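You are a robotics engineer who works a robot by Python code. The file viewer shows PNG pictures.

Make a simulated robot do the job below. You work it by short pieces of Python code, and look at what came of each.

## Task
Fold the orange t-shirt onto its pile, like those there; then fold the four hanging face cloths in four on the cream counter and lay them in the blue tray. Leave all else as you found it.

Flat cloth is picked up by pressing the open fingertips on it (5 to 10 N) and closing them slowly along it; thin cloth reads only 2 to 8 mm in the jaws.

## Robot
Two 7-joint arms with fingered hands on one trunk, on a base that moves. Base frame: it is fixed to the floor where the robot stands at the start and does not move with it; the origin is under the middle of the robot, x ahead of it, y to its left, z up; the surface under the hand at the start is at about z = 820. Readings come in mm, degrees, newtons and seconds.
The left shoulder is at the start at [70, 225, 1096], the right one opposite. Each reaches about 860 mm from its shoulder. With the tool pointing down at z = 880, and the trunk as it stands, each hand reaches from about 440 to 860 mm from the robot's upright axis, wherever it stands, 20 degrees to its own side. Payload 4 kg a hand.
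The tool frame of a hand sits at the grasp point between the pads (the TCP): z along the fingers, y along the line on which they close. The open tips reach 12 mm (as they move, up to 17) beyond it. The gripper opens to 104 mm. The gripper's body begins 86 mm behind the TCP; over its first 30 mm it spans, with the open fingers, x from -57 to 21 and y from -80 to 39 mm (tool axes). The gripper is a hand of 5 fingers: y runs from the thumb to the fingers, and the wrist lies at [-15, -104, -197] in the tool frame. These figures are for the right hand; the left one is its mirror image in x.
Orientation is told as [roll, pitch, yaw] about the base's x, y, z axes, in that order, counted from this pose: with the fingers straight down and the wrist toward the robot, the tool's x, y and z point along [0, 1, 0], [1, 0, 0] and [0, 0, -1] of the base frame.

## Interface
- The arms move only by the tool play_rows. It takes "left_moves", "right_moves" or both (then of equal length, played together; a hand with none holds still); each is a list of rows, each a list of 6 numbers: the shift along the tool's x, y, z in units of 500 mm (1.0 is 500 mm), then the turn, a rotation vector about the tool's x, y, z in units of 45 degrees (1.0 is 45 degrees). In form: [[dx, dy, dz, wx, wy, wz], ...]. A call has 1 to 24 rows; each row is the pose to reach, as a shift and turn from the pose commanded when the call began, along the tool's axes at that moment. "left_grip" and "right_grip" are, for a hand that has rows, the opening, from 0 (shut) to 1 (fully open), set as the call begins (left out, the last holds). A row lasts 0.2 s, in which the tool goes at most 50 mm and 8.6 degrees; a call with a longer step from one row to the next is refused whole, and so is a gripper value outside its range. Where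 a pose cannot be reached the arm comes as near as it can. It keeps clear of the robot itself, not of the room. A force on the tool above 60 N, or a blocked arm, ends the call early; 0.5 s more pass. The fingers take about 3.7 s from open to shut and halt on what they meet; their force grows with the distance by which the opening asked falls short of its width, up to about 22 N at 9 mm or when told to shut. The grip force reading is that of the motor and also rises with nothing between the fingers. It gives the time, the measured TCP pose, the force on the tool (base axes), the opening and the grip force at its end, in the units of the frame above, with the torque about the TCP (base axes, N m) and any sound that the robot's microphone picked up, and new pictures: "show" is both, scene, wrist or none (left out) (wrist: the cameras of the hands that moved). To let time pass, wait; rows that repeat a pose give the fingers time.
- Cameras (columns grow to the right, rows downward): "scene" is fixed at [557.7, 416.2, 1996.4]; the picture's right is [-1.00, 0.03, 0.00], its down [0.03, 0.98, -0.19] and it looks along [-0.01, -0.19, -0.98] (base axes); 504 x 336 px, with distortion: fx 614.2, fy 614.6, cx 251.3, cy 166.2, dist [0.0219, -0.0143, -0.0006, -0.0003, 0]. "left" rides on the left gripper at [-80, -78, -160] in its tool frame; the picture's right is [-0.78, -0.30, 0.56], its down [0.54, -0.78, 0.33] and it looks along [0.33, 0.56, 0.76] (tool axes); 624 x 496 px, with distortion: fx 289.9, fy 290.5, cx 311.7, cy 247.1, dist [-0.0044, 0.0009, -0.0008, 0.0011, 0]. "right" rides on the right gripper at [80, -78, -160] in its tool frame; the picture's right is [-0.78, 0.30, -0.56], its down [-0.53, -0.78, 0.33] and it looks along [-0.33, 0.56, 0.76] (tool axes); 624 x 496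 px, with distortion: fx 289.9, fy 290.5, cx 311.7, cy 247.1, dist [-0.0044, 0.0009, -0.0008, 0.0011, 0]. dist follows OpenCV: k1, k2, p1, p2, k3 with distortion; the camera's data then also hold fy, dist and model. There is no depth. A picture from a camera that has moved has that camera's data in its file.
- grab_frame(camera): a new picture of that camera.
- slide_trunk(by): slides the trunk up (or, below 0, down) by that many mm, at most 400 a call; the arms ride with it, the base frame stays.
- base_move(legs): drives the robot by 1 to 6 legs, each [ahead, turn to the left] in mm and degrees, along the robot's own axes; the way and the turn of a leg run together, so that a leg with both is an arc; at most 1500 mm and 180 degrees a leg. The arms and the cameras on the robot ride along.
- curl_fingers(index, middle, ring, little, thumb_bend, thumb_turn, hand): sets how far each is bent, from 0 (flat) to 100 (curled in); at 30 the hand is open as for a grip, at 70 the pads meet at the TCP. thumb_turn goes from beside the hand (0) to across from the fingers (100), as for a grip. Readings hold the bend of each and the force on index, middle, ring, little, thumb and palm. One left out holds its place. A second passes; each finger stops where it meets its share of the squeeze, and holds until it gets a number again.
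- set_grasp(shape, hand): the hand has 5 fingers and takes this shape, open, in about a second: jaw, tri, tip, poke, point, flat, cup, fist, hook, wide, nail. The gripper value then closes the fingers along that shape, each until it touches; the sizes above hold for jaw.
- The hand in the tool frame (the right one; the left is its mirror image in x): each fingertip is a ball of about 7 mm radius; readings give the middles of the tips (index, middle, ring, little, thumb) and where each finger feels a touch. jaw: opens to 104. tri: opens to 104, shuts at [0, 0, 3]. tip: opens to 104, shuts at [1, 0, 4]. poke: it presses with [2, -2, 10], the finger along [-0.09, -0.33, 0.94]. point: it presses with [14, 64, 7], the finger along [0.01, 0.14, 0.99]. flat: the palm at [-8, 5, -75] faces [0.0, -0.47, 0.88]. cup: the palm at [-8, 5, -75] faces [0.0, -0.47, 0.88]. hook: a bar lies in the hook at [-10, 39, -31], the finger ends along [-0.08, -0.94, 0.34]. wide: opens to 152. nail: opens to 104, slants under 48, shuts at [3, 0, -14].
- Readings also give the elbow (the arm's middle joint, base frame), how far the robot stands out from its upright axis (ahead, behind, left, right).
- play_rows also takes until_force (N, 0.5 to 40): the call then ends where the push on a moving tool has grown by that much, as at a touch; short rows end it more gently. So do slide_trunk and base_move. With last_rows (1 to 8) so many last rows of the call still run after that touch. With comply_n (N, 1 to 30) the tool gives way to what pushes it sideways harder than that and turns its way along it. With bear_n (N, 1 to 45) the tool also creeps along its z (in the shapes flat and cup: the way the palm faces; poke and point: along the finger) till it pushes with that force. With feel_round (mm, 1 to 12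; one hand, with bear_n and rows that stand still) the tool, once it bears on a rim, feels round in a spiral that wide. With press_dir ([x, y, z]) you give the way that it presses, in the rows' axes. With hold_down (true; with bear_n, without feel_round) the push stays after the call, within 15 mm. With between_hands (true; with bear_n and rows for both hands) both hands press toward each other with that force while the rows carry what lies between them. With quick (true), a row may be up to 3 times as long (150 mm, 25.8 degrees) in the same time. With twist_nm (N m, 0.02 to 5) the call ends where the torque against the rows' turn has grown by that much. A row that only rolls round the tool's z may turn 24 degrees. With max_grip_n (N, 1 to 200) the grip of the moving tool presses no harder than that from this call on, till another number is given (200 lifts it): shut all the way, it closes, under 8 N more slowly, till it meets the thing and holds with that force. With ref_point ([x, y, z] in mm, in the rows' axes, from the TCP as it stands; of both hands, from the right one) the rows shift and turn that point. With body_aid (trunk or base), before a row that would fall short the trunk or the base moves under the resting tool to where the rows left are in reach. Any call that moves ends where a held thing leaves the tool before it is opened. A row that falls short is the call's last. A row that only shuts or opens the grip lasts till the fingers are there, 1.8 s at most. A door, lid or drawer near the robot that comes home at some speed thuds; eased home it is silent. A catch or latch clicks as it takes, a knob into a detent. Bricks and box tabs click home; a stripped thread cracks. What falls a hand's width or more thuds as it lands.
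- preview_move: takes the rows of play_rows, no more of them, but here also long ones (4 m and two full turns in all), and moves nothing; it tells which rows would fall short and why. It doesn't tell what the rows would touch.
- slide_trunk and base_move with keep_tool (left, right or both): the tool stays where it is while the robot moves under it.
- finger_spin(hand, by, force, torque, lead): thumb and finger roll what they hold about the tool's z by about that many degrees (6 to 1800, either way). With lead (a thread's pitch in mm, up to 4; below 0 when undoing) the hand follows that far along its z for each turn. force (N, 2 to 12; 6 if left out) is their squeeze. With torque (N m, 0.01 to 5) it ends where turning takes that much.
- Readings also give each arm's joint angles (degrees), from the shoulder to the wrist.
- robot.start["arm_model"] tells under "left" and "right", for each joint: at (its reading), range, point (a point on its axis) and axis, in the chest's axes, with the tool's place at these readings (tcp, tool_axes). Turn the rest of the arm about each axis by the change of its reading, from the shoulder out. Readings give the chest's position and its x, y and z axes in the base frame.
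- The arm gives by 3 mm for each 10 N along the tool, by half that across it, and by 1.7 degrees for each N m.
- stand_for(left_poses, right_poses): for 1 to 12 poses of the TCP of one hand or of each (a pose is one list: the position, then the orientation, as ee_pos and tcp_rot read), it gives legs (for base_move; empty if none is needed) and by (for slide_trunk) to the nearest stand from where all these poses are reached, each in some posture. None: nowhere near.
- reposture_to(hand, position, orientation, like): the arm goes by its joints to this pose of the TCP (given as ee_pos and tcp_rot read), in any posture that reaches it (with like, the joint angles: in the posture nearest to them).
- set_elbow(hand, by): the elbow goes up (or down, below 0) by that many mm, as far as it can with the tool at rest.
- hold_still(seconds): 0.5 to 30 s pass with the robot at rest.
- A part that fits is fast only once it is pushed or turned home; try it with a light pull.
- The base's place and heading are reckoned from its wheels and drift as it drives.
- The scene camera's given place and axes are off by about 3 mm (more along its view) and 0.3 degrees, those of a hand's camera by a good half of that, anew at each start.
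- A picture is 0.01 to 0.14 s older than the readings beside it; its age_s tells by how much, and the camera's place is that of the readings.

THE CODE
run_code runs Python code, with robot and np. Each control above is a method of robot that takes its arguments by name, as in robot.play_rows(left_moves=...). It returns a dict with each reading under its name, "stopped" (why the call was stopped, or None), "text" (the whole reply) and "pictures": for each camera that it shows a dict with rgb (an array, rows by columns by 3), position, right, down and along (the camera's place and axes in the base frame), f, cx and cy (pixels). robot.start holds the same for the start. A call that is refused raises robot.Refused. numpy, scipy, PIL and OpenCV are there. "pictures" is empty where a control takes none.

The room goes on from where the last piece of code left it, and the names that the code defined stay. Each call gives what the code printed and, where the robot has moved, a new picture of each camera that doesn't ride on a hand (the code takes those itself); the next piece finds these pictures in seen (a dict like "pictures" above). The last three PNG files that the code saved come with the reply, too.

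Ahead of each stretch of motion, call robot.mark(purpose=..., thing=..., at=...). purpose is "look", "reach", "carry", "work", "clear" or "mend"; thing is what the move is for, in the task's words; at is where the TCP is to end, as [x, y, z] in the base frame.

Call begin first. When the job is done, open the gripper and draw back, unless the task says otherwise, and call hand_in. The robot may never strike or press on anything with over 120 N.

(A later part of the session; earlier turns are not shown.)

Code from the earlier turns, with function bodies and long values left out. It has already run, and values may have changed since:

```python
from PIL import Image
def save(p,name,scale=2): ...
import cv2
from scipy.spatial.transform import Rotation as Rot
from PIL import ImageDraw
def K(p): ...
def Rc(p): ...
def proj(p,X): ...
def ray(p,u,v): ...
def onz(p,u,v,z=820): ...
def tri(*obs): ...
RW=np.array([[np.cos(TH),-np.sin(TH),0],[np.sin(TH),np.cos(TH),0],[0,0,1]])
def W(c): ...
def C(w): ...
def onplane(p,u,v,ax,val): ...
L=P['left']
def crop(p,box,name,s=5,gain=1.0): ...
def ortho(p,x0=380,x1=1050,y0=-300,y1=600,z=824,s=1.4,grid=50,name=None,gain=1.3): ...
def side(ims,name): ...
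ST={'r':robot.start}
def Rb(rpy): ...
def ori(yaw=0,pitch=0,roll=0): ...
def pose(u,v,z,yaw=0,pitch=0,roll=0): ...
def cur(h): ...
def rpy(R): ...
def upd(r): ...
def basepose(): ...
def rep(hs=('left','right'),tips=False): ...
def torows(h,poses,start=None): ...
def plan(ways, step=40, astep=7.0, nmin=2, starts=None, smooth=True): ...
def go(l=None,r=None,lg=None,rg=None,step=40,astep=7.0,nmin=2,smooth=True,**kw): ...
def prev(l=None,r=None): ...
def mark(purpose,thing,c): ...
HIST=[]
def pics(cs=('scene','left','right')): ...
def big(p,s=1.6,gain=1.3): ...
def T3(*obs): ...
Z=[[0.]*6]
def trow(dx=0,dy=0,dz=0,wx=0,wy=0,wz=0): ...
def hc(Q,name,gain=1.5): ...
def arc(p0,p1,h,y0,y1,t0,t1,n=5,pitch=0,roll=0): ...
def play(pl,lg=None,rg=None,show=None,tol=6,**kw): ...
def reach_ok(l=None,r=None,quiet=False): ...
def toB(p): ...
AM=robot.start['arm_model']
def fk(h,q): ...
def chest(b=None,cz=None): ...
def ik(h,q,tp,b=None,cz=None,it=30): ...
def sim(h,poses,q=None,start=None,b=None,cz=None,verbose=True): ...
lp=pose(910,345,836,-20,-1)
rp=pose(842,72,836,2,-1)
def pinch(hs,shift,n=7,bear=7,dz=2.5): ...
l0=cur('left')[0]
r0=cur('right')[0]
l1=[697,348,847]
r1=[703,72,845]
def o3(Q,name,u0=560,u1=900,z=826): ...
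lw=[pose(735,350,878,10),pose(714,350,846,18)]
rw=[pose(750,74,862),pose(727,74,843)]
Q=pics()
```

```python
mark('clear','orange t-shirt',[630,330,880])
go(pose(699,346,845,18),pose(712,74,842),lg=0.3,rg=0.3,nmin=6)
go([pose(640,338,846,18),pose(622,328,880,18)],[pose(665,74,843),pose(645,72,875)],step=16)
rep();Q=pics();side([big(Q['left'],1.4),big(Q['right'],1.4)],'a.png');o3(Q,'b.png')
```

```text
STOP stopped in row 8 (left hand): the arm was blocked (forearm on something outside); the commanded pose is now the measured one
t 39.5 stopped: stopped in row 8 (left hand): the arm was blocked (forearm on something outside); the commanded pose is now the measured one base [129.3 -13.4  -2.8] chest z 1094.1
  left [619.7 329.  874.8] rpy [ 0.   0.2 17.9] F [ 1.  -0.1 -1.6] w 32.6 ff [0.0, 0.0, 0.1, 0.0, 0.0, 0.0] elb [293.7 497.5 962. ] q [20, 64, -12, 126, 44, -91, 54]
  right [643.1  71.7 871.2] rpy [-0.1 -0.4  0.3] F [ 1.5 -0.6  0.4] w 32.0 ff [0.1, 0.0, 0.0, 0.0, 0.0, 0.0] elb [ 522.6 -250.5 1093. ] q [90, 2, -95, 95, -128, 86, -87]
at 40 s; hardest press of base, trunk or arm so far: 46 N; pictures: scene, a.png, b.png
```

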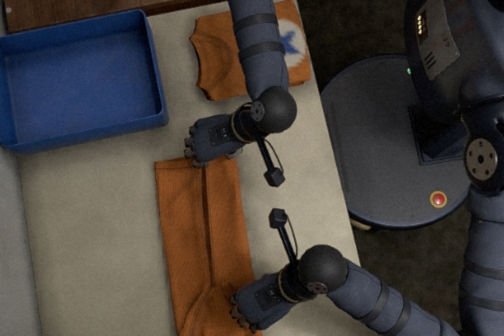

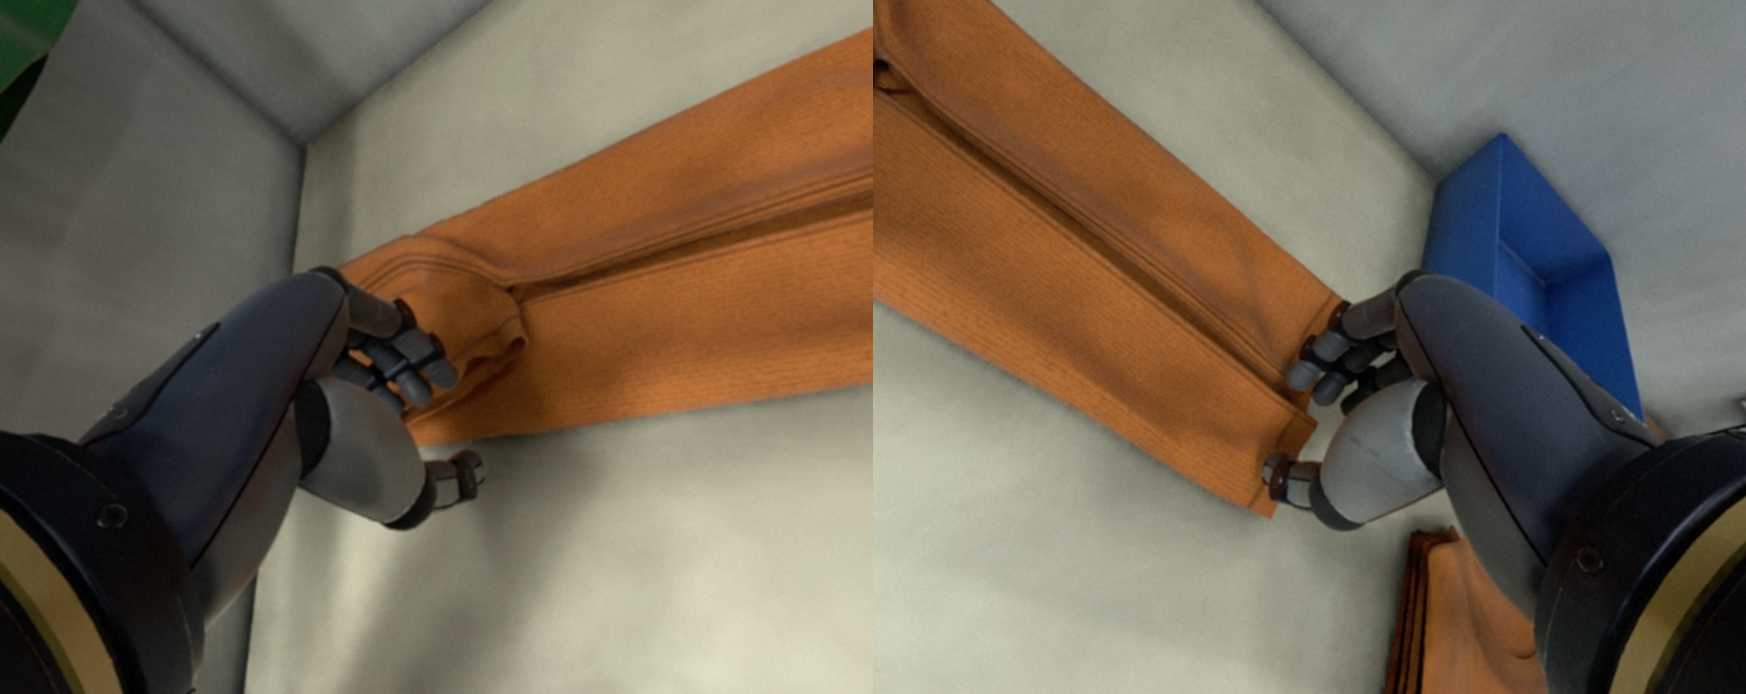

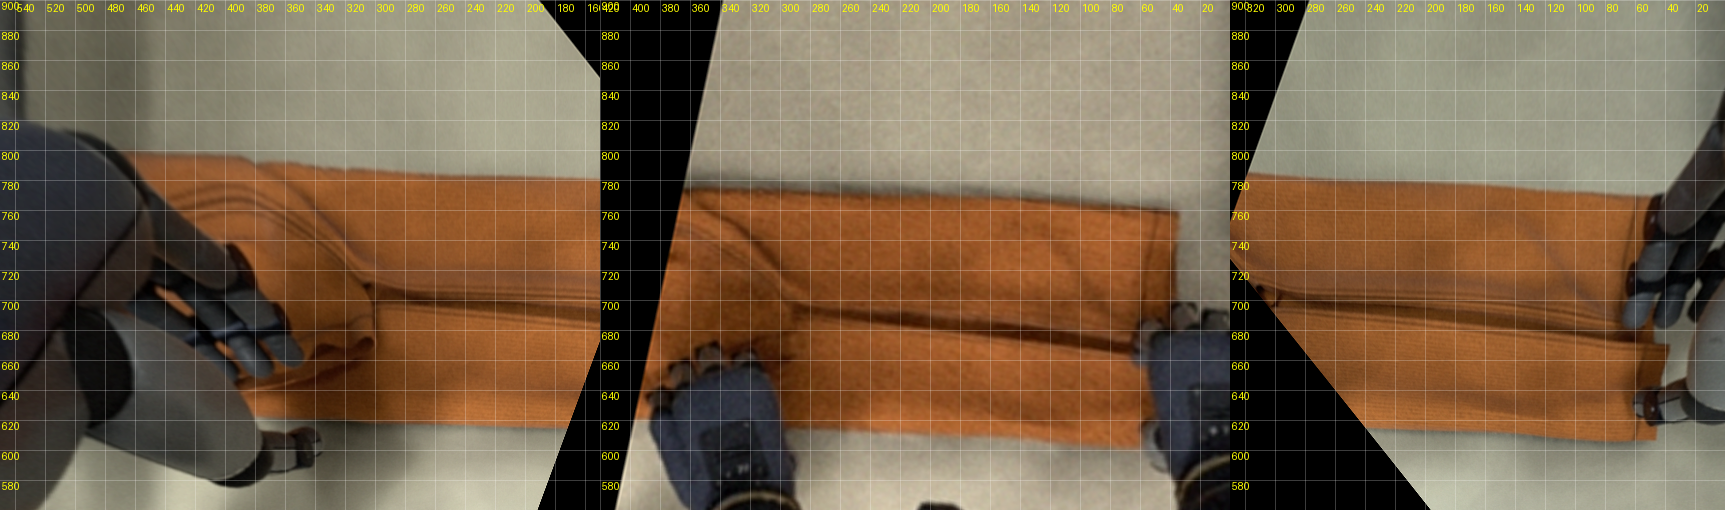

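```python
def gam(p,g=0.5,s=1.5):
    im=Image.fromarray((255*(p['rgb']/255.)**g).astype(np.uint8));return im.resize((int(im.width*s),int(im.height*s)),Image.LANCZOS)
side([gam(L,0.45,1.5),gam(HIST[1]['left'],0.45,1.5)],'a.png')
def orthov(p,v,u0=100,u1=1050,z0=0,z1=1500,s=0.7,g=0.5,grid=100):
    Wd=int((u1-u0)*s);H=int((z1-z0)*s)
    U,Zz=np.meshgrid(u0+np.arange(Wd)/s,z1-np.arange(H)/s)
    uv=proj(p,np.stack([U.ravel(),np.full(U.size,v),Zz.ravel()],1)@RW.T).astype(np.float32)
    im=cv2.remap(p['rgb'],uv[:,0].reshape(H,Wd),uv[:,1].reshape(H,Wd),cv2.INTER_CUBIC)
    im=Image.fromarray((255*(im/255.)**g).astype(np.uint8));d=ImageDraw.Draw(im,'RGBA')
    for u in range(int(np.ceil(u0/grid)*grid),u1,grid): d.line([((u-u0)*s,0),((u-u0)*s,H)],fill=(255,255,255,60));d.text(((u-u0)*s+2,2),str(u),fill=(255,255,0))
    for z in range(int(np.ceil(z0/grid)*grid),z1,grid): d.line([(0,(z1-z)*s),(Wd,(z1-z)*s)],fill=(255,255,255,60));d.text((2,(z1-z)*s),str(z),fill=(255,255,0))
    return im
side([orthov(L,550),orthov(HIST[1]['left'],550)],'b.png')
print(ST['r']['text'])
```

```text
clock: 39.5
left_ee_pos: [550.9, 434.5, 874.8]
left_tcp_rot: [0.0, 0.2, 28.2]
left_ft_force: [1.0, 0.1, -1.6]
left_wrist_torque: [-0.16, 0.15, 0.06]
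left_gripper_width: 32.6
left_finger_force: 0.0
left_shape: jaw
left_bend: [58.0, 58.0, 58.0, 58.0, 58.0, 100.0]
left_finger forces: [0.0, 0.0, 0.1, 0.0, 0.0, 0.0]
left_fingertips: [[-5.9, 23.3, 4.0], [11.6, 22.9, 2.6], [27.7, 22.2, 0.5], [41.8, 25.2, -12.1], [0.3, -23.1, 3.3]]
left_joint angles: [19.9, 64.1, -12.2, 126.1, 43.6, -91.4, 54.5]
left_elbow: [200.0, 542.0, 962.0]
right_ee_pos: [619.9, 185.5, 871.2]
right_tcp_rot: [-0.1, -0.4, 10.6]
right_ft_force: [1.6, -0.3, 0.4]
right_wrist_torque: [0.15, 0.24, -0.13]
right_gripper_width: 32.0
right_finger_force: 0.1
right_shape: jaw
right_bend: [58.0, 58.0, 58.0, 58.0, 57.0, 100.0]
right_finger forces: [0.1, 0.0, 0.0, 0.0, 0.0, 0.0]
right_fingertips: [[6.4, 22.8, 4.2], [-11.4, 23.0, 4.6], [-27.4, 23.7, -0.2], [-43.0, 25.6, -12.2], [-0.4, -23.7, 3.5]]
right_joint angles: [90.0, 2.1, -94.8, 95.1, -127.7, 86.3, -87.2]
right_elbow: [559.0, -153.0, 1093.0]
left joints allow a turn about the tool's z of: [220.0, -110.0]
right joints allow a turn about the tool's z of: [70.0, -60.0]
the left forearm leant on something, up to 53 N
trunk travel left (down, up): [-589.0, 351.0]
robot x, y, heading: [129.6, 9.9, 7.5]
stands out: [570.0, 270.0, 600.0, 310.0]
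chest position: [130.0, 5.8, 1094.1]
chest axes: [[0.991, 0.134, 0.0029], [-0.134, 0.991, 0.002], [-0.0026, -0.0024, 1.0]]
hardest press of base, trunk or arm so far: 46 N
stops so far: 1
stopped in row 8 (left hand): the arm was blocked (forearm on something outside); the commanded pose is now the measured one
at 40 s; hardest press of base, trunk or arm so far: 46 N; pictures: a.png, b.png
```

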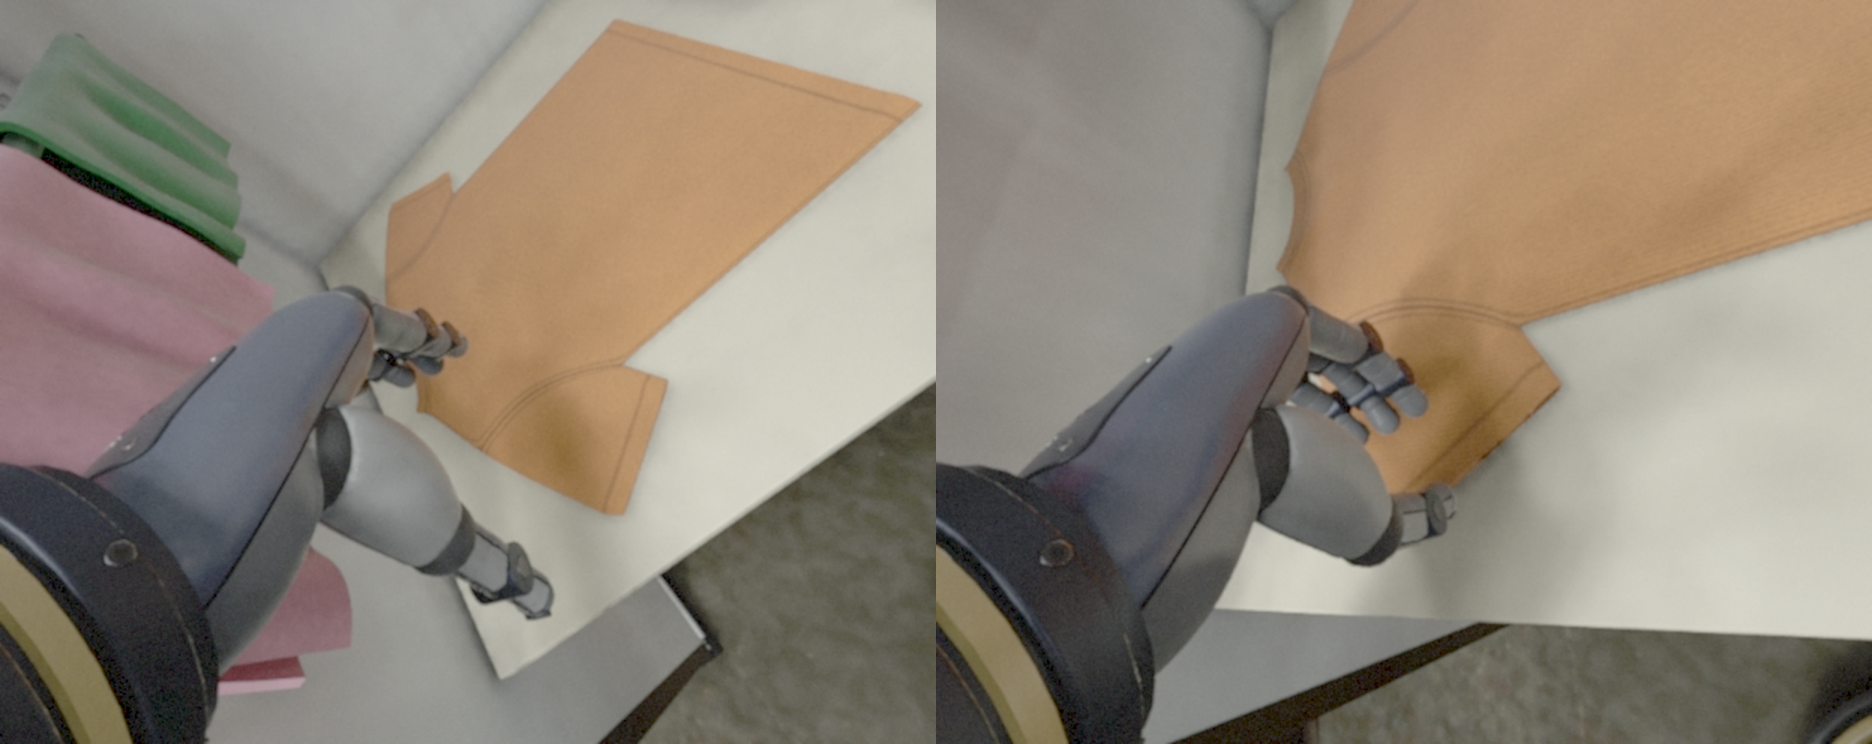

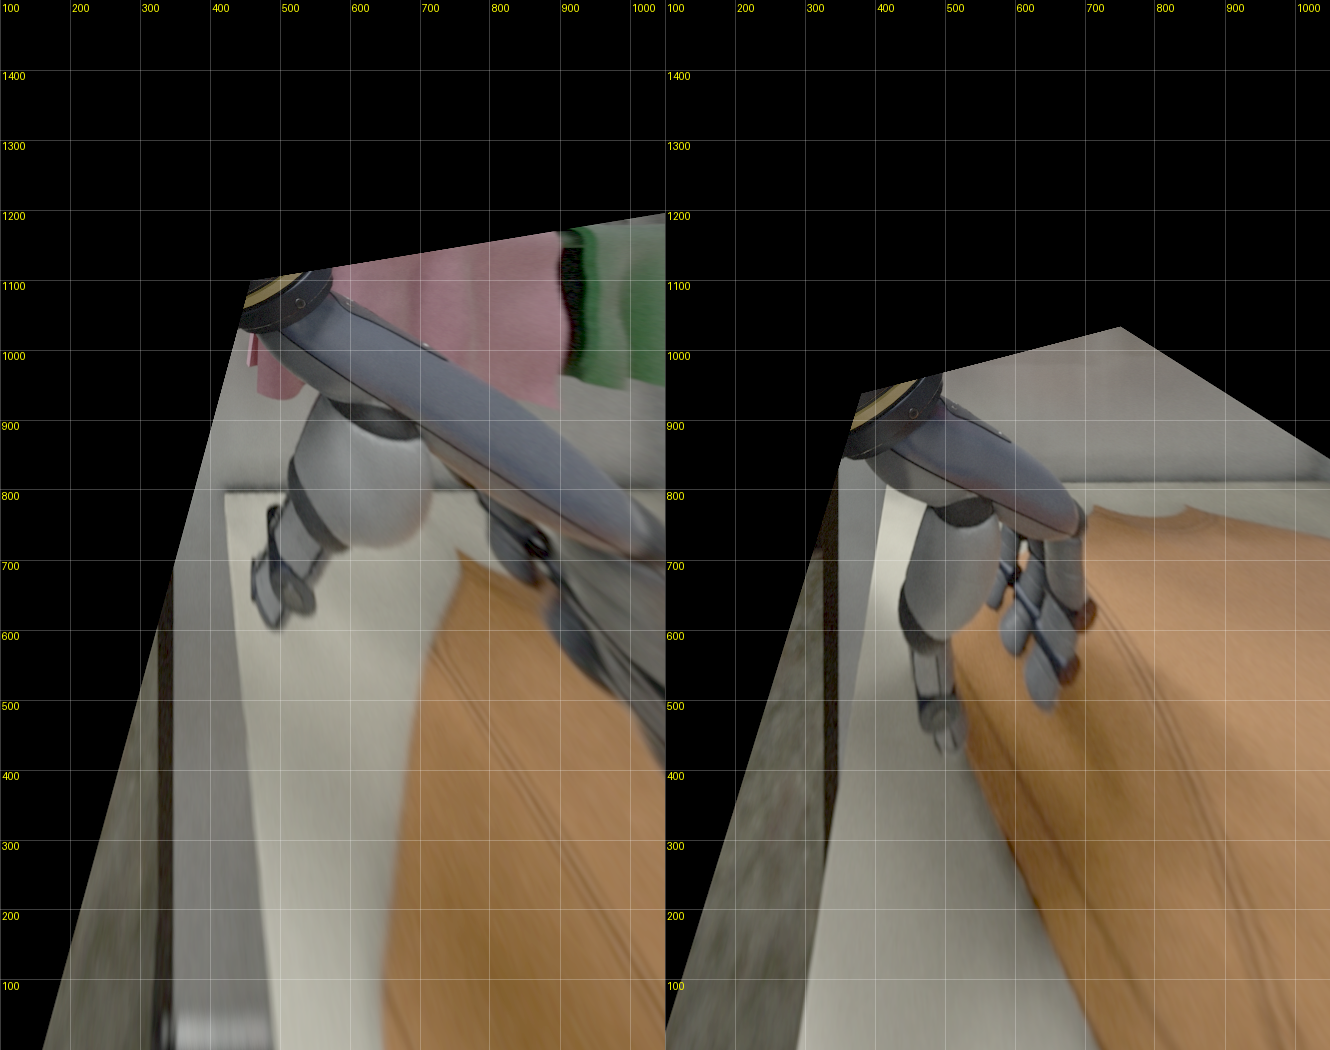

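```python
OBS={'wall':((320,535,0),(1100,700,2500)),'cloths':((420,440,1025),(960,535,1500)),'counter':((417,-262,780),(1020,535,821)),'back':((1018,-900,0),(1200,700,2500)),'tray':((715,-245,821),(1018,-26,918))}
def boxd(p,bx): return np.linalg.norm(np.maximum(0,np.maximum(np.array(bx[0])-p,p-np.array(bx[1]))),axis=-1)
def clear(h,pts,tp,obs=None):
    sh,el,wr=pts[1],pts[3],pts[5];t=np.linspace(0,1,9)[:,None];p,R=tp;sx=1 if h=='right' else -1
    sph=[(sh+(el-sh)*t,55),(el+(wr-el)*t,52-10*t[:,0]),(wr+(p+R@np.array([-15*sx,-20,-90])-wr)*t,44),((p+R@np.array([80*sx,-78,-160]))[None],25)]
    return {k:round(min(float((boxd(c,bx)-r).min()) for c,r in sph)) for k,bx in (obs or OBS).items()}
def sim(h,poses,q=None,start=None,b=None,cz=None,verbose=True,b1=None,obs=None):
    q=np.array(ST['r'][h+'_joint angles'] if q is None else q,float);st=start or cur(h)
    for ps in poses:
        worst={};xs=plan({h:[ps]},starts={h:st},nmin=8 if b1 is not None else 2)[h];emax=0
        for i,x in enumerate(xs):
            bb=b if b1 is None else np.array(b)+(np.array(b1)-np.array(b))*(i+1)/len(xs)
            q,e,pts=ik(h,q,x,bb,cz);emax=max(emax,e);cl=clear(h,pts,x,obs)
            for k,v in cl.items(): worst[k]=min(worst.get(k,1e9),v)
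        st=ps
        if verbose: print(' ',h[0],np.round(ps[0]),'err',round(emax),'q',np.round(q).astype(int).tolist(),'elb',np.round(pts[3]),'wr',np.round(pts[5]),'near',{k:v for k,v in worst.items() if v<45})
    return q
b0=basepose()
for hd in (0,5,15,27):
    print(hd);ql=sim('left',[cur('left')],b=(b0[0],b0[1],hd))
b1=(b0[0],b0[1],27)
qr=sim('right',[cur('right')],b=b0,b1=b1)
lpk=pose(520,290,940,10)
sim('left',[lpk],q=ql,b=b1)
sim('right',[pose(674,66,860,88),pose(674,66,833,88),pose(680,105,1020,88),pose(700,360,848,88,-10),pose(702,400,848,88,-15)],q=qr,b=b1);
```

```text
0
  l [620. 329. 875.] err 0 q [27, 59, -18, 125, 41, -94, 53] elb [296. 491. 947.] wr [ 516.  311. 1073.] near {'wall': -5, 'cloths': -3}
5
  l [620. 329. 875.] err 0 q [36, 51, -26, 121, 38, -96, 49] elb [297. 479. 931.] wr [ 516.  311. 1073.] near {'wall': 6, 'cloths': 5}
15
  l [620. 329. 875.] err 0 q [46, 37, -36, 113, 34, -97, 44] elb [289. 458. 919.] wr [ 516.  311. 1072.] near {'wall': 28, 'cloths': 18}
27
  l [620. 329. 875.] err 0 q [54, 22, -46, 101, 32, -94, 40] elb [273. 434. 923.] wr [ 516.  311. 1072.] near {'cloths': 30}
  r [643.  72. 871.] err 0 q [91, 41, -96, 123, -128, 97, -72] elb [ 619. -242. 1097.] wr [ 537.   56. 1068.] near {}
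  l [520. 290. 940.] err 0 q [54, 27, -40, 124, 43, -109, 43] elb [254. 455. 932.] wr [ 415.  287. 1137.] near {'cloths': 32}
  r [674.  66. 860.] err 28 q [125, 44, -145, 116, -96, 17, -165] elb [ 582. -282. 1221.] wr [ 631.  -32. 1044.] near {'tray': 39}
  r [674.  66. 833.] err 26 q [121, 43, -145, 114, -99, 15, -165] elb [ 590. -277. 1206.] wr [ 637.  -33. 1019.] near {'tray': 27}
  r [ 680.  105. 1020.] err 68 q [103, 52, -85, 110, -88, 64, -165] elb [ 597. -304. 1146.] wr [ 629.   -2. 1209.] near {'tray': 38}
  r [700. 360. 848.] err 26 q [95, 15, -112, 73, -97, 22, -165] elb [ 612.  -95. 1116.] wr [ 672.  195. 1024.] near {}
  r [702. 400. 848.] err 27 q [93, 10, -112, 66, -97, 17, -165] elb [ 605.  -70. 1105.] wr [ 674.  218. 1012.] near {}
at 40 s; hardest press of base, trunk or arm so far: 46 N; pictures: none, as the robot has not moved
```

```python
def postures(h,tp,b=None,cz=None,n=60,seed=0):
    rng=np.random.default_rng(seed);rg=np.array(AM[h]['range']);out=[]
    for _ in range(n):
        q,e,pts=ik(h,rng.uniform(rg[:,0]*0.8,rg[:,1]*0.8),tp,b,cz,it=60)
        o,Rz=chest(b,cz);p,R,_,_=fk(h,q)
        if e<2 and Rot.from_matrix((Rz@R).T@tp[1]).magnitude()<0.02:
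            if all(np.abs(q-x[0]).max()>15 for x in out): out.append((q,pts,np.minimum(q-rg[:,0],rg[:,1]-q).min()))
    return sorted(out,key=lambda x:x[1][3][2])
def showp(h,tp,b=None,cz=None,n=60):
    o=postures(h,tp,b,cz,n)
    for q,pts,m in o: print('   ',np.round(q).astype(int).tolist(),'elb',np.round(pts[3]),'margin',round(m),{k:v for k,v in clear(h,pts,tp).items() if v<45})
    return o
print('hem');showp('right',pose(674,66,833,88),b1)
print('top');showp('right',pose(680,105,1020,88),b1)
print('end');showp('right',pose(700,360,848,88,-10),b1);
```

```text
hem
    [31, 7, 3, 105, 42, -112, -42] elb [ 477. -138.  822.] margin 3 {'counter': -54, 'tray': 22}
    [32, 24, -11, 105, -123, 99, 150] elb [ 509. -217.  846.] margin 16 {'counter': -30, 'tray': 22}
    [32, 25, -13, 105, 59, -97, -29] elb [ 513. -225.  850.] margin 18 {'counter': -26, 'tray': 22}
    [42, 44, -36, 105, -106, 77, 159] elb [ 552. -299.  924.] margin 13 {'tray': 22}
    [43, 45, -37, 105, 75, -76, -20] elb [ 554. -301.  928.] margin 39 {'tray': 22}
    [57, 53, -58, 105, -97, 63, 162] elb [ 572. -326.  989.] margin 10 {'tray': 22}
    [78, 57, -86, 105, 92, -50, -17] elb [ 586. -332. 1055.] margin 39 {'tray': 22}
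    [95, 56, -107, 105, 100, -40, -19] elb [ 592. -326. 1104.] margin 39 {'tray': 22}
    [106, 53, -122, 105, -72, 33, 158] elb [ 593. -314. 1141.] margin 14 {'tray': 22}
    [111, 51, -130, 105, 114, -29, -25] elb [ 593. -305. 1161.] margin 17 {'tray': 22}
    [-64, 133, 43, 105, -58, 25, 150] elb [ 592. -293. 1183.] margin 2 {'tray': 22}
    [119, 45, -142, 105, -52, 22, 146] elb [ 591. -283. 1197.] margin 5 {'tray': 22}
    [-57, 139, 31, 105, 144, -18, -46] elb [ 588. -265. 1220.] margin 8 {'tray': 22}
    [-54, 143, 26, 105, -20, 16, 120] elb [ 585. -249. 1236.] margin 4 {'tray': 22}
top
    [62, 21, -18, 97, 67, -112, -14] elb [ 596. -153.  964.] margin 3 {}
    [63, 23, -20, 97, -110, 109, 167] elb [ 600. -166.  971.] margin 5 {}
    [71, 36, -39, 97, 84, -94, -9] elb [ 613. -228. 1022.] margin 21 {}
    [85, 45, -61, 97, 96, -79, -9] elb [ 613. -269. 1084.] margin 36 {}
    [94, 48, -74, 97, -78, 72, 170] elb [ 608. -282. 1116.] margin 2 {}
    [101, 49, -83, 97, 106, -67, -12] elb [ 604. -288. 1141.] margin 47 {}
    [-64, 132, 76, 97, -63, 57, 164] elb [ 589. -292. 1193.] margin 2 {}
    [117, 48, -106, 97, -62, 57, 163] elb [ 588. -292. 1198.] margin 9 {}
    [129, 44, -123, 97, 130, -49, -23] elb [ 571. -285. 1242.] margin 24 {}
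    [139, 37, -140, 97, 148, -42, -35] elb [ 547. -265. 1290.] margin 7 {}
    [-40, 144, 39, 97, -30, 41, 144] elb [ 545. -263. 1293.] margin 3 {}
    [141, 36, -142, 97, -29, 41, 142] elb [ 543. -261. 1297.] margin 5 {}
    [-39, 145, 37, 97, 153, -40, -39] elb [ 541. -258. 1301.] margin 2 {}
end
    [55, -20, 1, 56, -158, 79, 133] elb [479.  37. 930.] margin 3 {}
    [57, -8, -23, 56, -137, 72, 145] elb [523.  -8. 931.] margin 15 {}
    [55, -21, 4, 56, 20, -79, -48] elb [475.  41. 932.] margin 2 {}
    [57, -7, -24, 56, 44, -71, -35] elb [525. -10. 933.] margin 16 {}
    [63, 1, -43, 56, -119, 63, 152] elb [558. -39. 955.] margin 20 {}
    [63, 1, -44, 56, 61, -63, -28] elb [559. -40. 956.] margin 24 {}
    [69, 6, -59, 56, -106, 56, 156] elb [579. -56. 984.] margin 16 {}
    [85, 10, -95, 56, 107, -38, -25] elb [ 602.  -66. 1065.] margin 33 {}
    [87, 10, -99, 56, -69, 36, 155] elb [ 602.  -65. 1073.] margin 17 {}
    [101, 3, -133, 56, -15, 24, 129] elb [ 585.  -34. 1146.] margin 14 {}
    [105, -2, -145, 56, 11, 24, 113] elb [ 570.  -15. 1166.] margin 2 {}
at 40 s; hardest press of base, trunk or arm so far: 46 N; pictures: none, as the robot has not moved
```

```python
mark('reach','orange t-shirt',[674,66,900])
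r=upd(robot.base_move(legs=[[0,29]],keep_tool='both'))
rep();print([x for x in r['text'].split('\n') if 'lean' in x or 'stop' in x])
def jpath(h,q0,q1,b=None,n=10):
    o,Rz=chest(b)
    for t in np.linspace(0,1,n+1):
        q=np.array(q0)*(1-t)+np.array(q1)*t;p,R,pts,_=fk(h,q);tp=(Rz@p+o,Rz@R)
        print('  ',round(t,1),np.round(tp[0]),'zdir',np.round(tp[1][:,2],1),'elb',np.round(Rz@pts[3]+o),{k:v for k,v in clear(h,pts@Rz.T+o,tp).items() if v<60})
q1,e,_=ik('right',[78,57,-86,105,92,-50,-17],pose(674,70,920,88));print(q1,e)
jpath('right',ST['r']['right_joint angles'],q1)
Q=pics();o3(Q,'b.png');side([big(Q['left'],1.4),big(Q['right'],1.4)],'a.png')
```

```text
t 44.5 stopped: None base [134.  -15.4  27.3] chest z 1093.9
  left [615.6 339.4 872.3] rpy [ 0.1  0.5 18.9] F [2.3 2.1 0.4] w 32.6 ff [0.0, 0.0, 0.0, 0.0, 0.0, 0.0] elb [267.6 432.1 917. ] q [53, 22, -44, 101, 31, -94, 38]
  right [643.8  82.3 868.9] rpy [-0.2 -0.5  1.5] F [1.4 1.6 0.2] w 32.0 ff [0.0, 0.0, 0.0, 0.0, 0.0, 0.0] elb [ 624.7 -231.4 1098. ] q [92, 39, -97, 122, -128, 96, -72]
['the left forearm leant on something, up to 22 N', 'stops so far: 1']
[ 86.8  57.1 -81.7 106.8  97.7 -59.6 -12.9] 0.1250575684968614
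   0.0 [646.  81. 869.] zdir [ 0. -0. -1.] elb [ 626. -232. 1098.] {}
   0.1 [566. 109. 853.] zdir [-0.4  0.2 -0.9] elb [ 625. -242. 1097.] {}
   0.2 [496. 147. 887.] zdir [-0.7  0.4 -0.5] elb [ 623. -252. 1095.] {}
   0.3 [467. 191. 958.] zdir [-0.7  0.7 -0.1] elb [ 620. -262. 1093.] {}
   0.4 [ 493.  228. 1038.] zdir [-0.5  0.8  0.3] elb [ 618. -272. 1092.] {}
   0.5 [ 566.  246. 1095.] zdir [0.  0.9 0.4] elb [ 615. -282. 1091.] {}
   0.6 [ 658.  239. 1106.] zdir [0.5 0.8 0.3] elb [ 612. -292. 1089.] {}
   0.7 [ 734.  209. 1071.] zdir [ 0.8  0.6 -0.1] elb [ 608. -302. 1088.] {}
   0.8 [ 764.  165. 1008.] zdir [ 0.8  0.4 -0.5] elb [ 604. -312. 1087.] {}
   0.9 [740. 116. 948.] zdir [ 0.5  0.2 -0.9] elb [ 600. -321. 1086.] {}
   1.0 [674.  70. 920.] zdir [-0.  0. -1.] elb [ 595. -331. 1086.] {}
at 44 s; hardest press of base, trunk or arm so far: 46 N; pictures: scene, b.png, a.png
```

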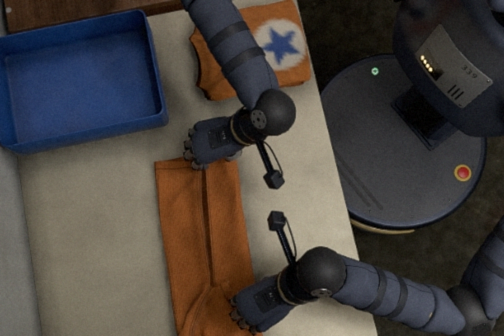

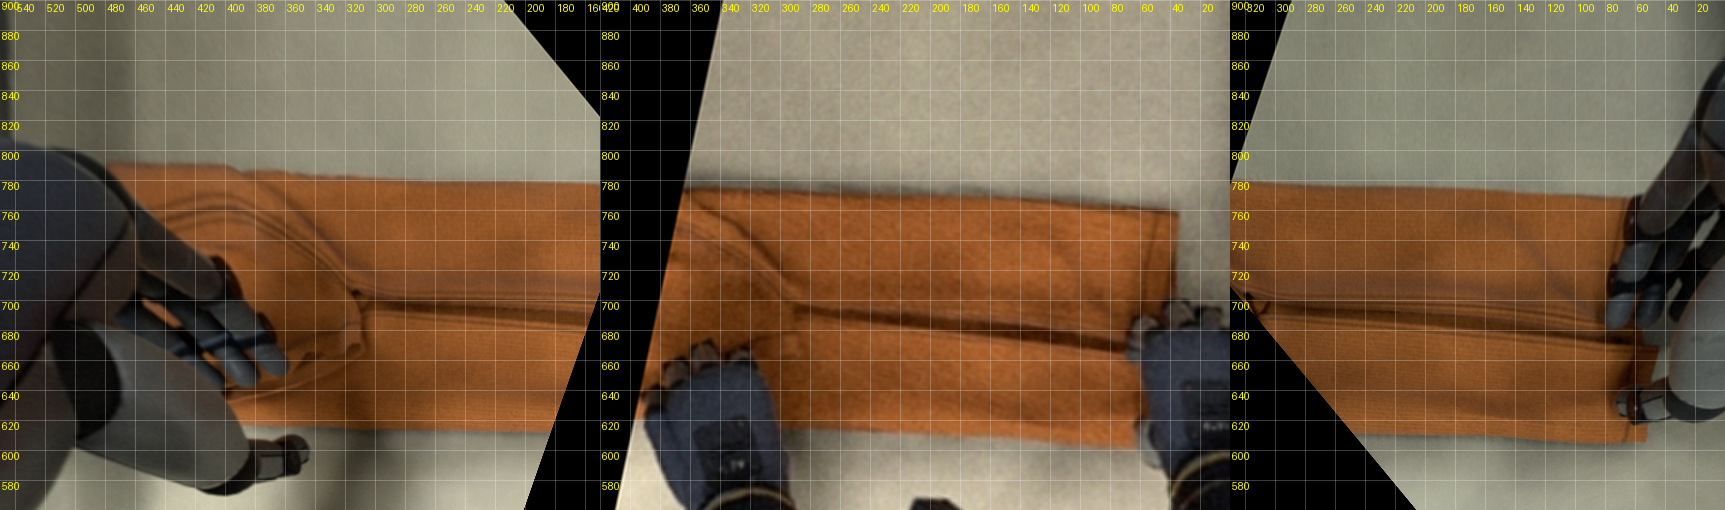

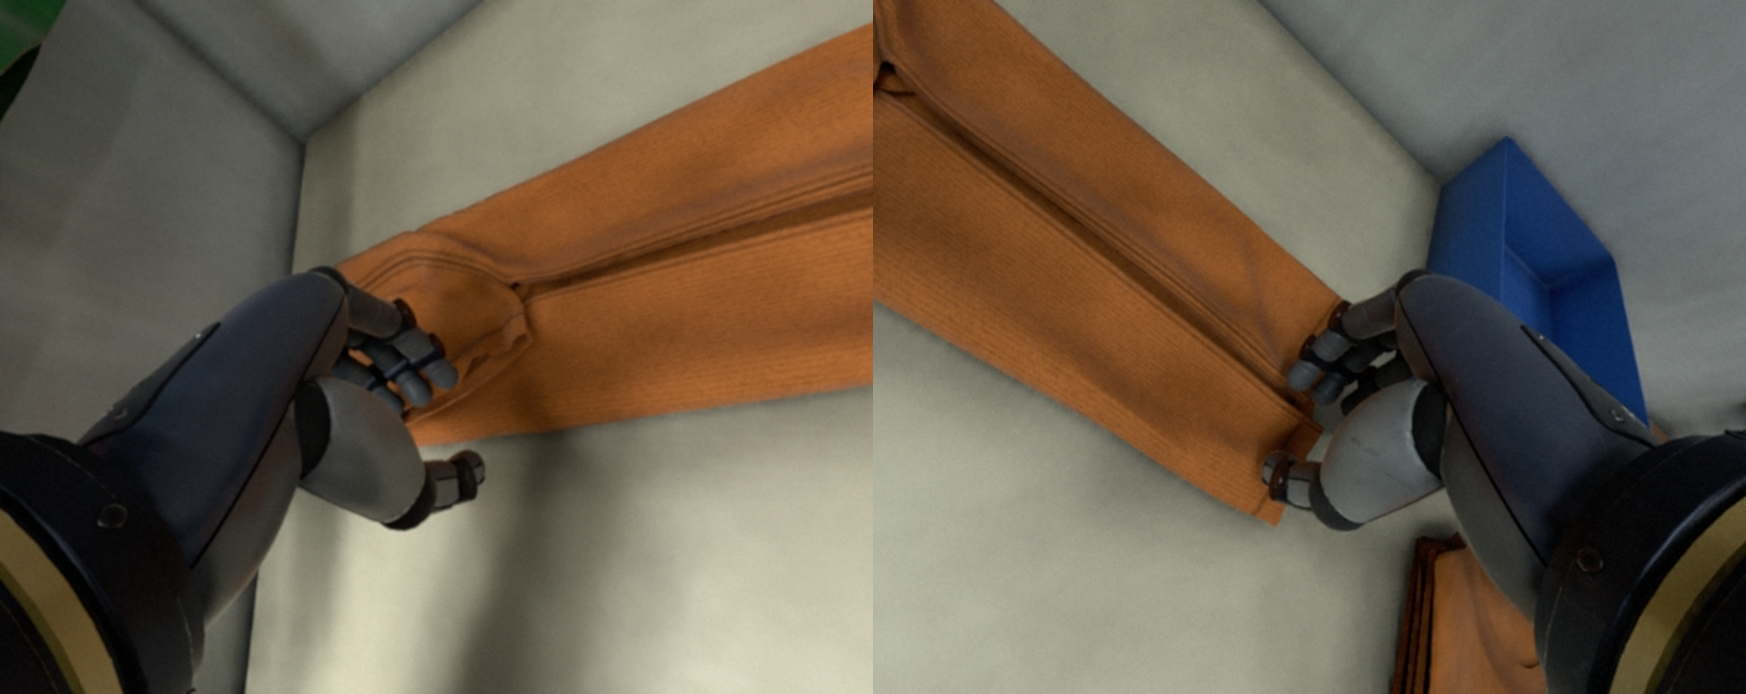

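```python
lpk=pose(520,300,925,10)
sim('left',[lpk])
for A in [pose(650,150,1010,80,-40),pose(660,160,1030,85,-45),pose(660,130,980,75,-35)]:
    qa=sim('right',[A])
A=pose(660,160,1030,85,-45);qa=sim('right',[A])
q1,e,_=ik('right',[78,57,-86,105,92,-50,-17],pose(676,75,900,88));print(q1)
jpath('right',qa,q1)
sim('right',[pose(674,72,833,88),pose(680,110,1020,88),pose(700,360,848,88,-10),pose(702,400,848,88,-15)],q=q1,start=pose(676,75,900,88));
```

```text
l [520. 300. 925.] err 0 q [51, 28, -38, 125, 41, -107, 41] elb [241. 454. 919.] wr [ 415.  297. 1122.] near {'cloths': 33}
  r [ 650.  150. 1010.] err 0 q [109, 62, -113, 120, -130, 5, -134] elb [ 576. -358. 1143.] wr [ 629.  -56. 1094.] near {}
  r [ 660.  160. 1030.] err 0 q [115, 59, -120, 115, -134, -8, -129] elb [ 579. -347. 1162.] wr [ 656.  -54. 1096.] near {}
  r [660. 130. 980.] err 0 q [104, 64, -109, 122, -130, 13, -136] elb [ 571. -369. 1127.] wr [ 623.  -66. 1082.] near {}
  r [ 660.  160. 1030.] err 0 q [115, 59, -120, 115, -134, -8, -129] elb [ 579. -347. 1162.] wr [ 656.  -54. 1096.] near {}
[ 84.8  56.3 -82.8 106.   96.  -57.4 -13.3]
   0.0 [ 660.  160. 1030.] zdir [ 0.1  0.7 -0.7] elb [ 579. -347. 1162.] {}
   0.1 [ 645.  174. 1076.] zdir [-0.3  0.8 -0.5] elb [ 582. -344. 1155.] {}
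   0.2 [ 659.  177. 1129.] zdir [-0.4  0.9 -0.1] elb [ 585. -341. 1147.] {}
   0.3 [ 700.  168. 1171.] zdir [-0.3  0.9  0.3] elb [ 588. -339. 1139.] {}
   0.4 [ 759.  147. 1186.] zdir [0.  0.8 0.6] elb [ 590. -336. 1131.] {}
   0.5 [ 818.  119. 1164.] zdir [0.4 0.6 0.7] elb [ 592. -334. 1123.] {}
   0.6 [ 858.   92. 1109.] zdir [0.8 0.3 0.5] elb [ 594. -332. 1114.] {}
   0.7 [ 864.   73. 1035.] zdir [1.  0.1 0. ] elb [ 595. -330. 1105.] {}
   0.8 [830.  64. 962.] zdir [ 0.9  0.  -0.5] elb [ 596. -329. 1097.] {}
   0.9 [762.  66. 912.] zdir [ 0.5 -0.  -0.9] elb [ 597. -327. 1088.] {}
   1.0 [676.  75. 900.] zdir [ 0.  0. -1.] elb [ 597. -327. 1078.] {}
  r [674.  72. 833.] err 0 q [78, 56, -86, 106, 91, -50, -15] elb [ 594. -329. 1055.] wr [ 685.  -33. 1030.] near {'tray': 26}
  r [ 680.  110. 1020.] err 1 q [97, 48, -78, 98, 103, -70, -10] elb [ 613. -282. 1127.] wr [ 691.    5. 1217.] near {'tray': 39}
  r [700. 360. 848.] err 0 q [79, 10, -82, 57, 93, -44, -21] elb [ 604.  -69. 1034.] wr [ 710.  222. 1024.] near {}
  r [702. 400. 848.] err 0 q [77, 4, -79, 47, 96, -40, -29] elb [ 587.  -37. 1024.] wr [ 712.  248. 1011.] near {}
at 44 s; hardest press of base, trunk or arm so far: 46 N; pictures: none, as the robot has not moved
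```

```python
A=pose(660,160,1030,85,-45)
if reach_ok(lpk,A):
    mark('reach','orange t-shirt',A)
    go(lpk,A,rg=0.34)
rep();Q=pics();RA=Q['right'];gam(RA,0.7,2.2).save('a.png');gam(Q['left'],0.8,1.6).save('b.png')
```

```text
t 47.9 stopped: None base [134.  -15.4  27.3] chest z 1093.2
  left [520.  300.2 924.7] rpy [ 0.  0. 10.] F [ 0.1  1.1 -0.4] w 32.6 ff [0.0, 0.1, 0.0, 0.1, 0.0, 0.0] elb [233.9 470.8 938. ] q [55, 31, -43, 124, 45, -103, 44]
  right [ 660.3  159.3 1030.3] rpy [ -0.1 -44.8  85.2] F [-2.3  1.1 -1.4] w 35.4 ff [0.0, 0.1, 0.0, 0.1, 0.0, 0.1] elb [ 575.6 -345.5 1167. ] q [117, 58, -122, 114, -132, -9, -130]
at 48 s; hardest press of base, trunk or arm so far: 46 N; pictures: scene, a.png, b.png
```

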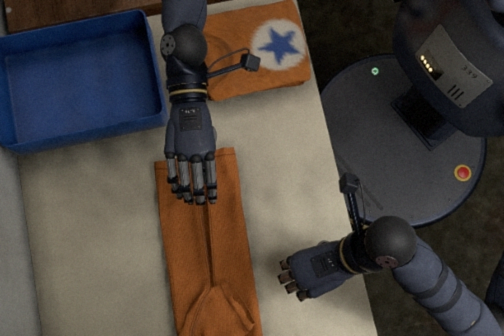

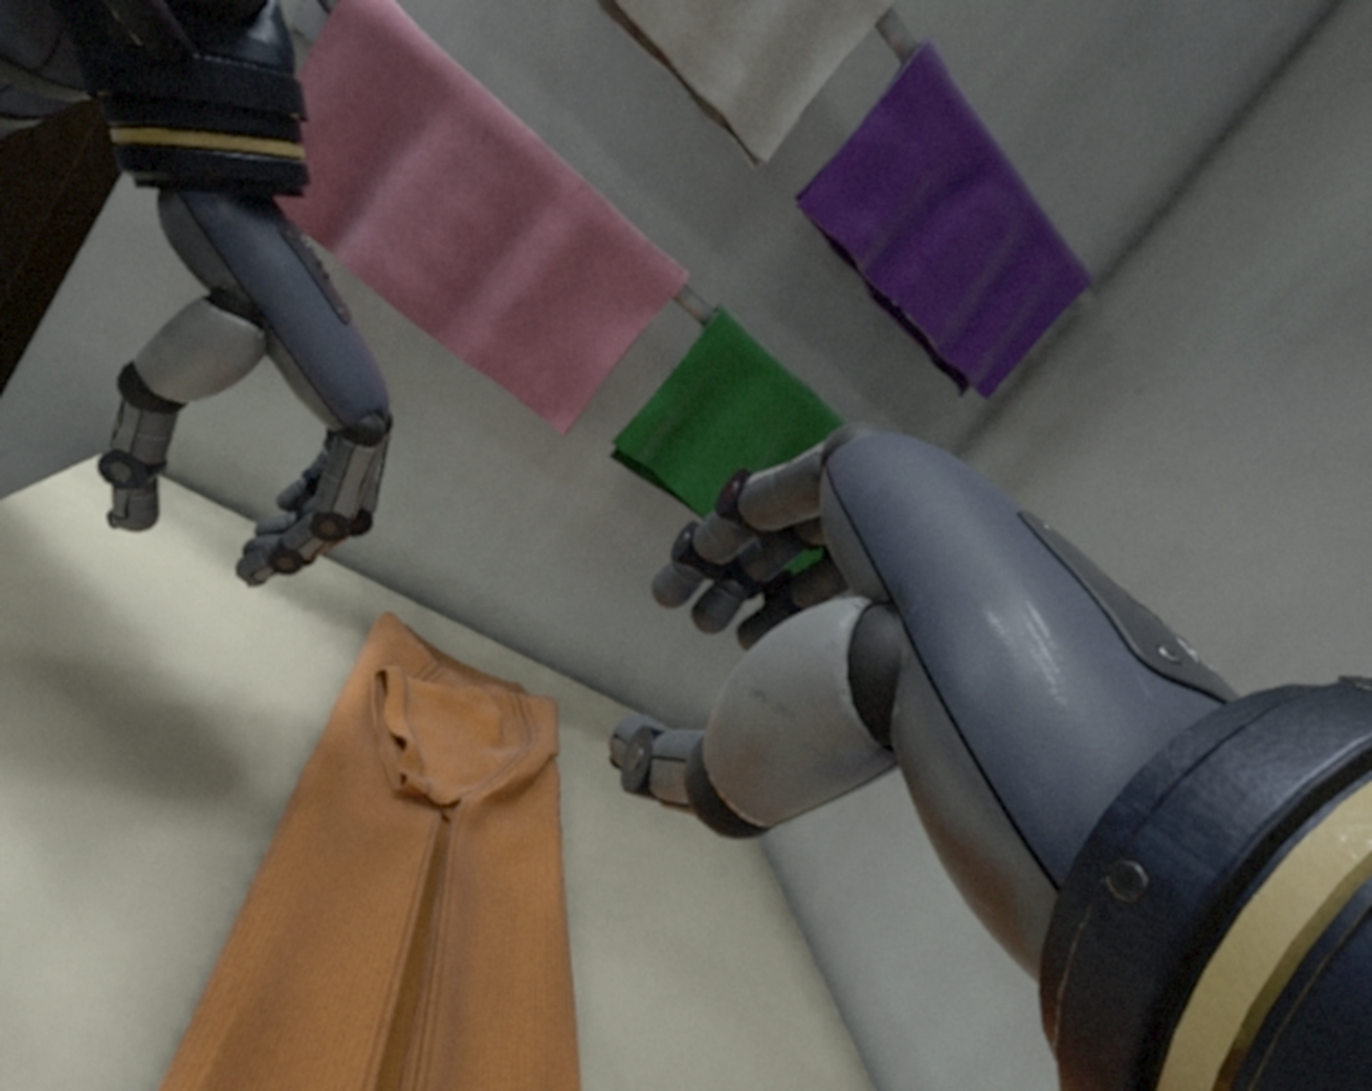

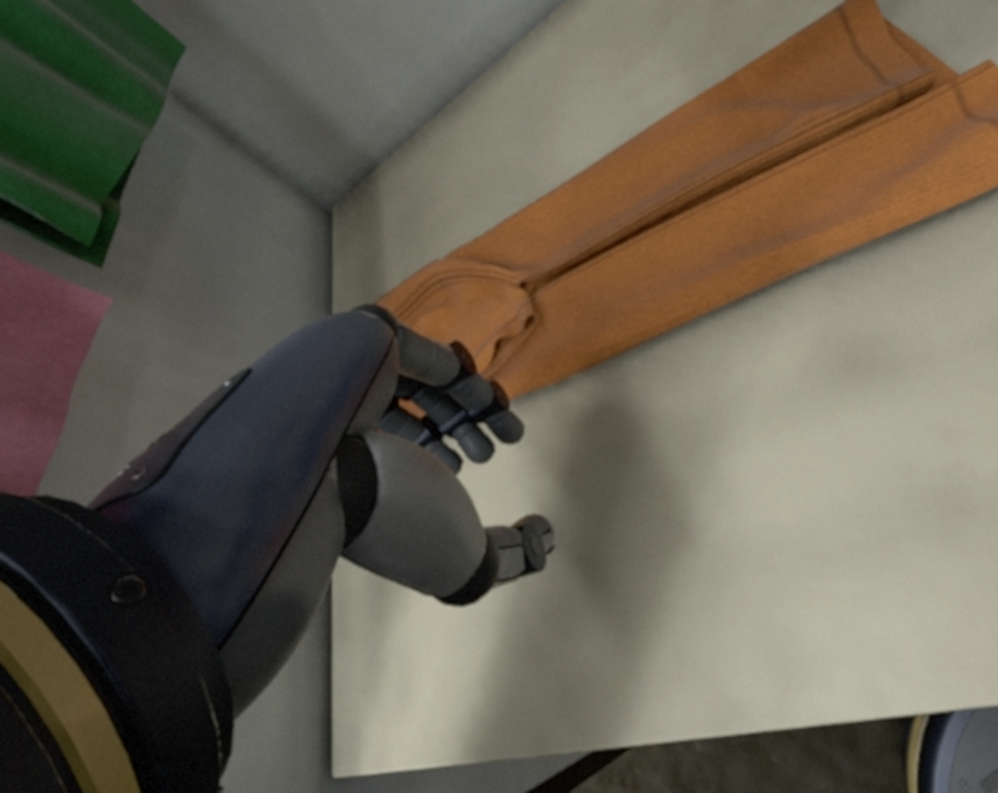

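```python
orthov(RA,452,350,1050,950,1500,s=1.8,g=0.7,grid=50).save('a.png')
side([ortho(RA,560,860,0,540,z=828,s=1.6,grid=20),ortho(Q['left'],560,860,0,540,z=828,s=1.6,grid=20)],'b.png')
print(T3((RA,566/2.2,433/2.2),(Q['left'],112/1.6,298/1.6)),T3((RA,613/2.2,447/2.2),(Q['left'],90/1.6,246/1.6)))
B=pose(676,95,945,88,-18)
q1,e,_=ik('right',[90,57,-90,108,97,-38,-13],B);print(q1)
jpath('right',ST['r']['right_joint angles'],q1)
```

```text
(array([ 647.6,  450.6, 1033. ]), [1.1, 1.1]) (array([ 684. ,  462.7, 1044.5]), [0.5, 0.5])
[ 88.3  62.6 -86.7 109.2 108.2 -39.3 -22.6]
   0.0 [ 663.  158. 1031.] zdir [ 0.1  0.7 -0.7] elb [ 577. -346. 1168.] {}
   0.1 [ 654.  169. 1072.] zdir [-0.3  0.8 -0.5] elb [ 579. -347. 1159.] {}
   0.2 [ 669.  171. 1117.] zdir [-0.4  0.9 -0.1] elb [ 581. -347. 1151.] {}
   0.3 [ 707.  161. 1151.] zdir [-0.3  0.9  0.3] elb [ 582. -348. 1143.] {}
   0.4 [ 759.  143. 1161.] zdir [0.  0.8 0.6] elb [ 583. -348. 1135.] {}
   0.5 [ 808.  118. 1141.] zdir [0.4 0.7 0.6] elb [ 583. -349. 1127.] {}
   0.6 [ 839.   96. 1093.] zdir [0.8 0.5 0.4] elb [ 583. -351. 1119.] {}
   0.7 [ 839.   81. 1032.] zdir [1.  0.3 0. ] elb [ 583. -352. 1112.] {}
   0.8 [807.  77. 976.] zdir [ 0.9  0.2 -0.5] elb [ 583. -354. 1104.] {}
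   0.9 [747.  83. 943.] zdir [ 0.5  0.2 -0.8] elb [ 582. -356. 1097.] {}
   1.0 [676.  95. 945.] zdir [ 0.   0.3 -1. ] elb [ 580. -358. 1089.] {}
at 48 s; hardest press of base, trunk or arm so far: 46 N; pictures: a.png, b.png
```

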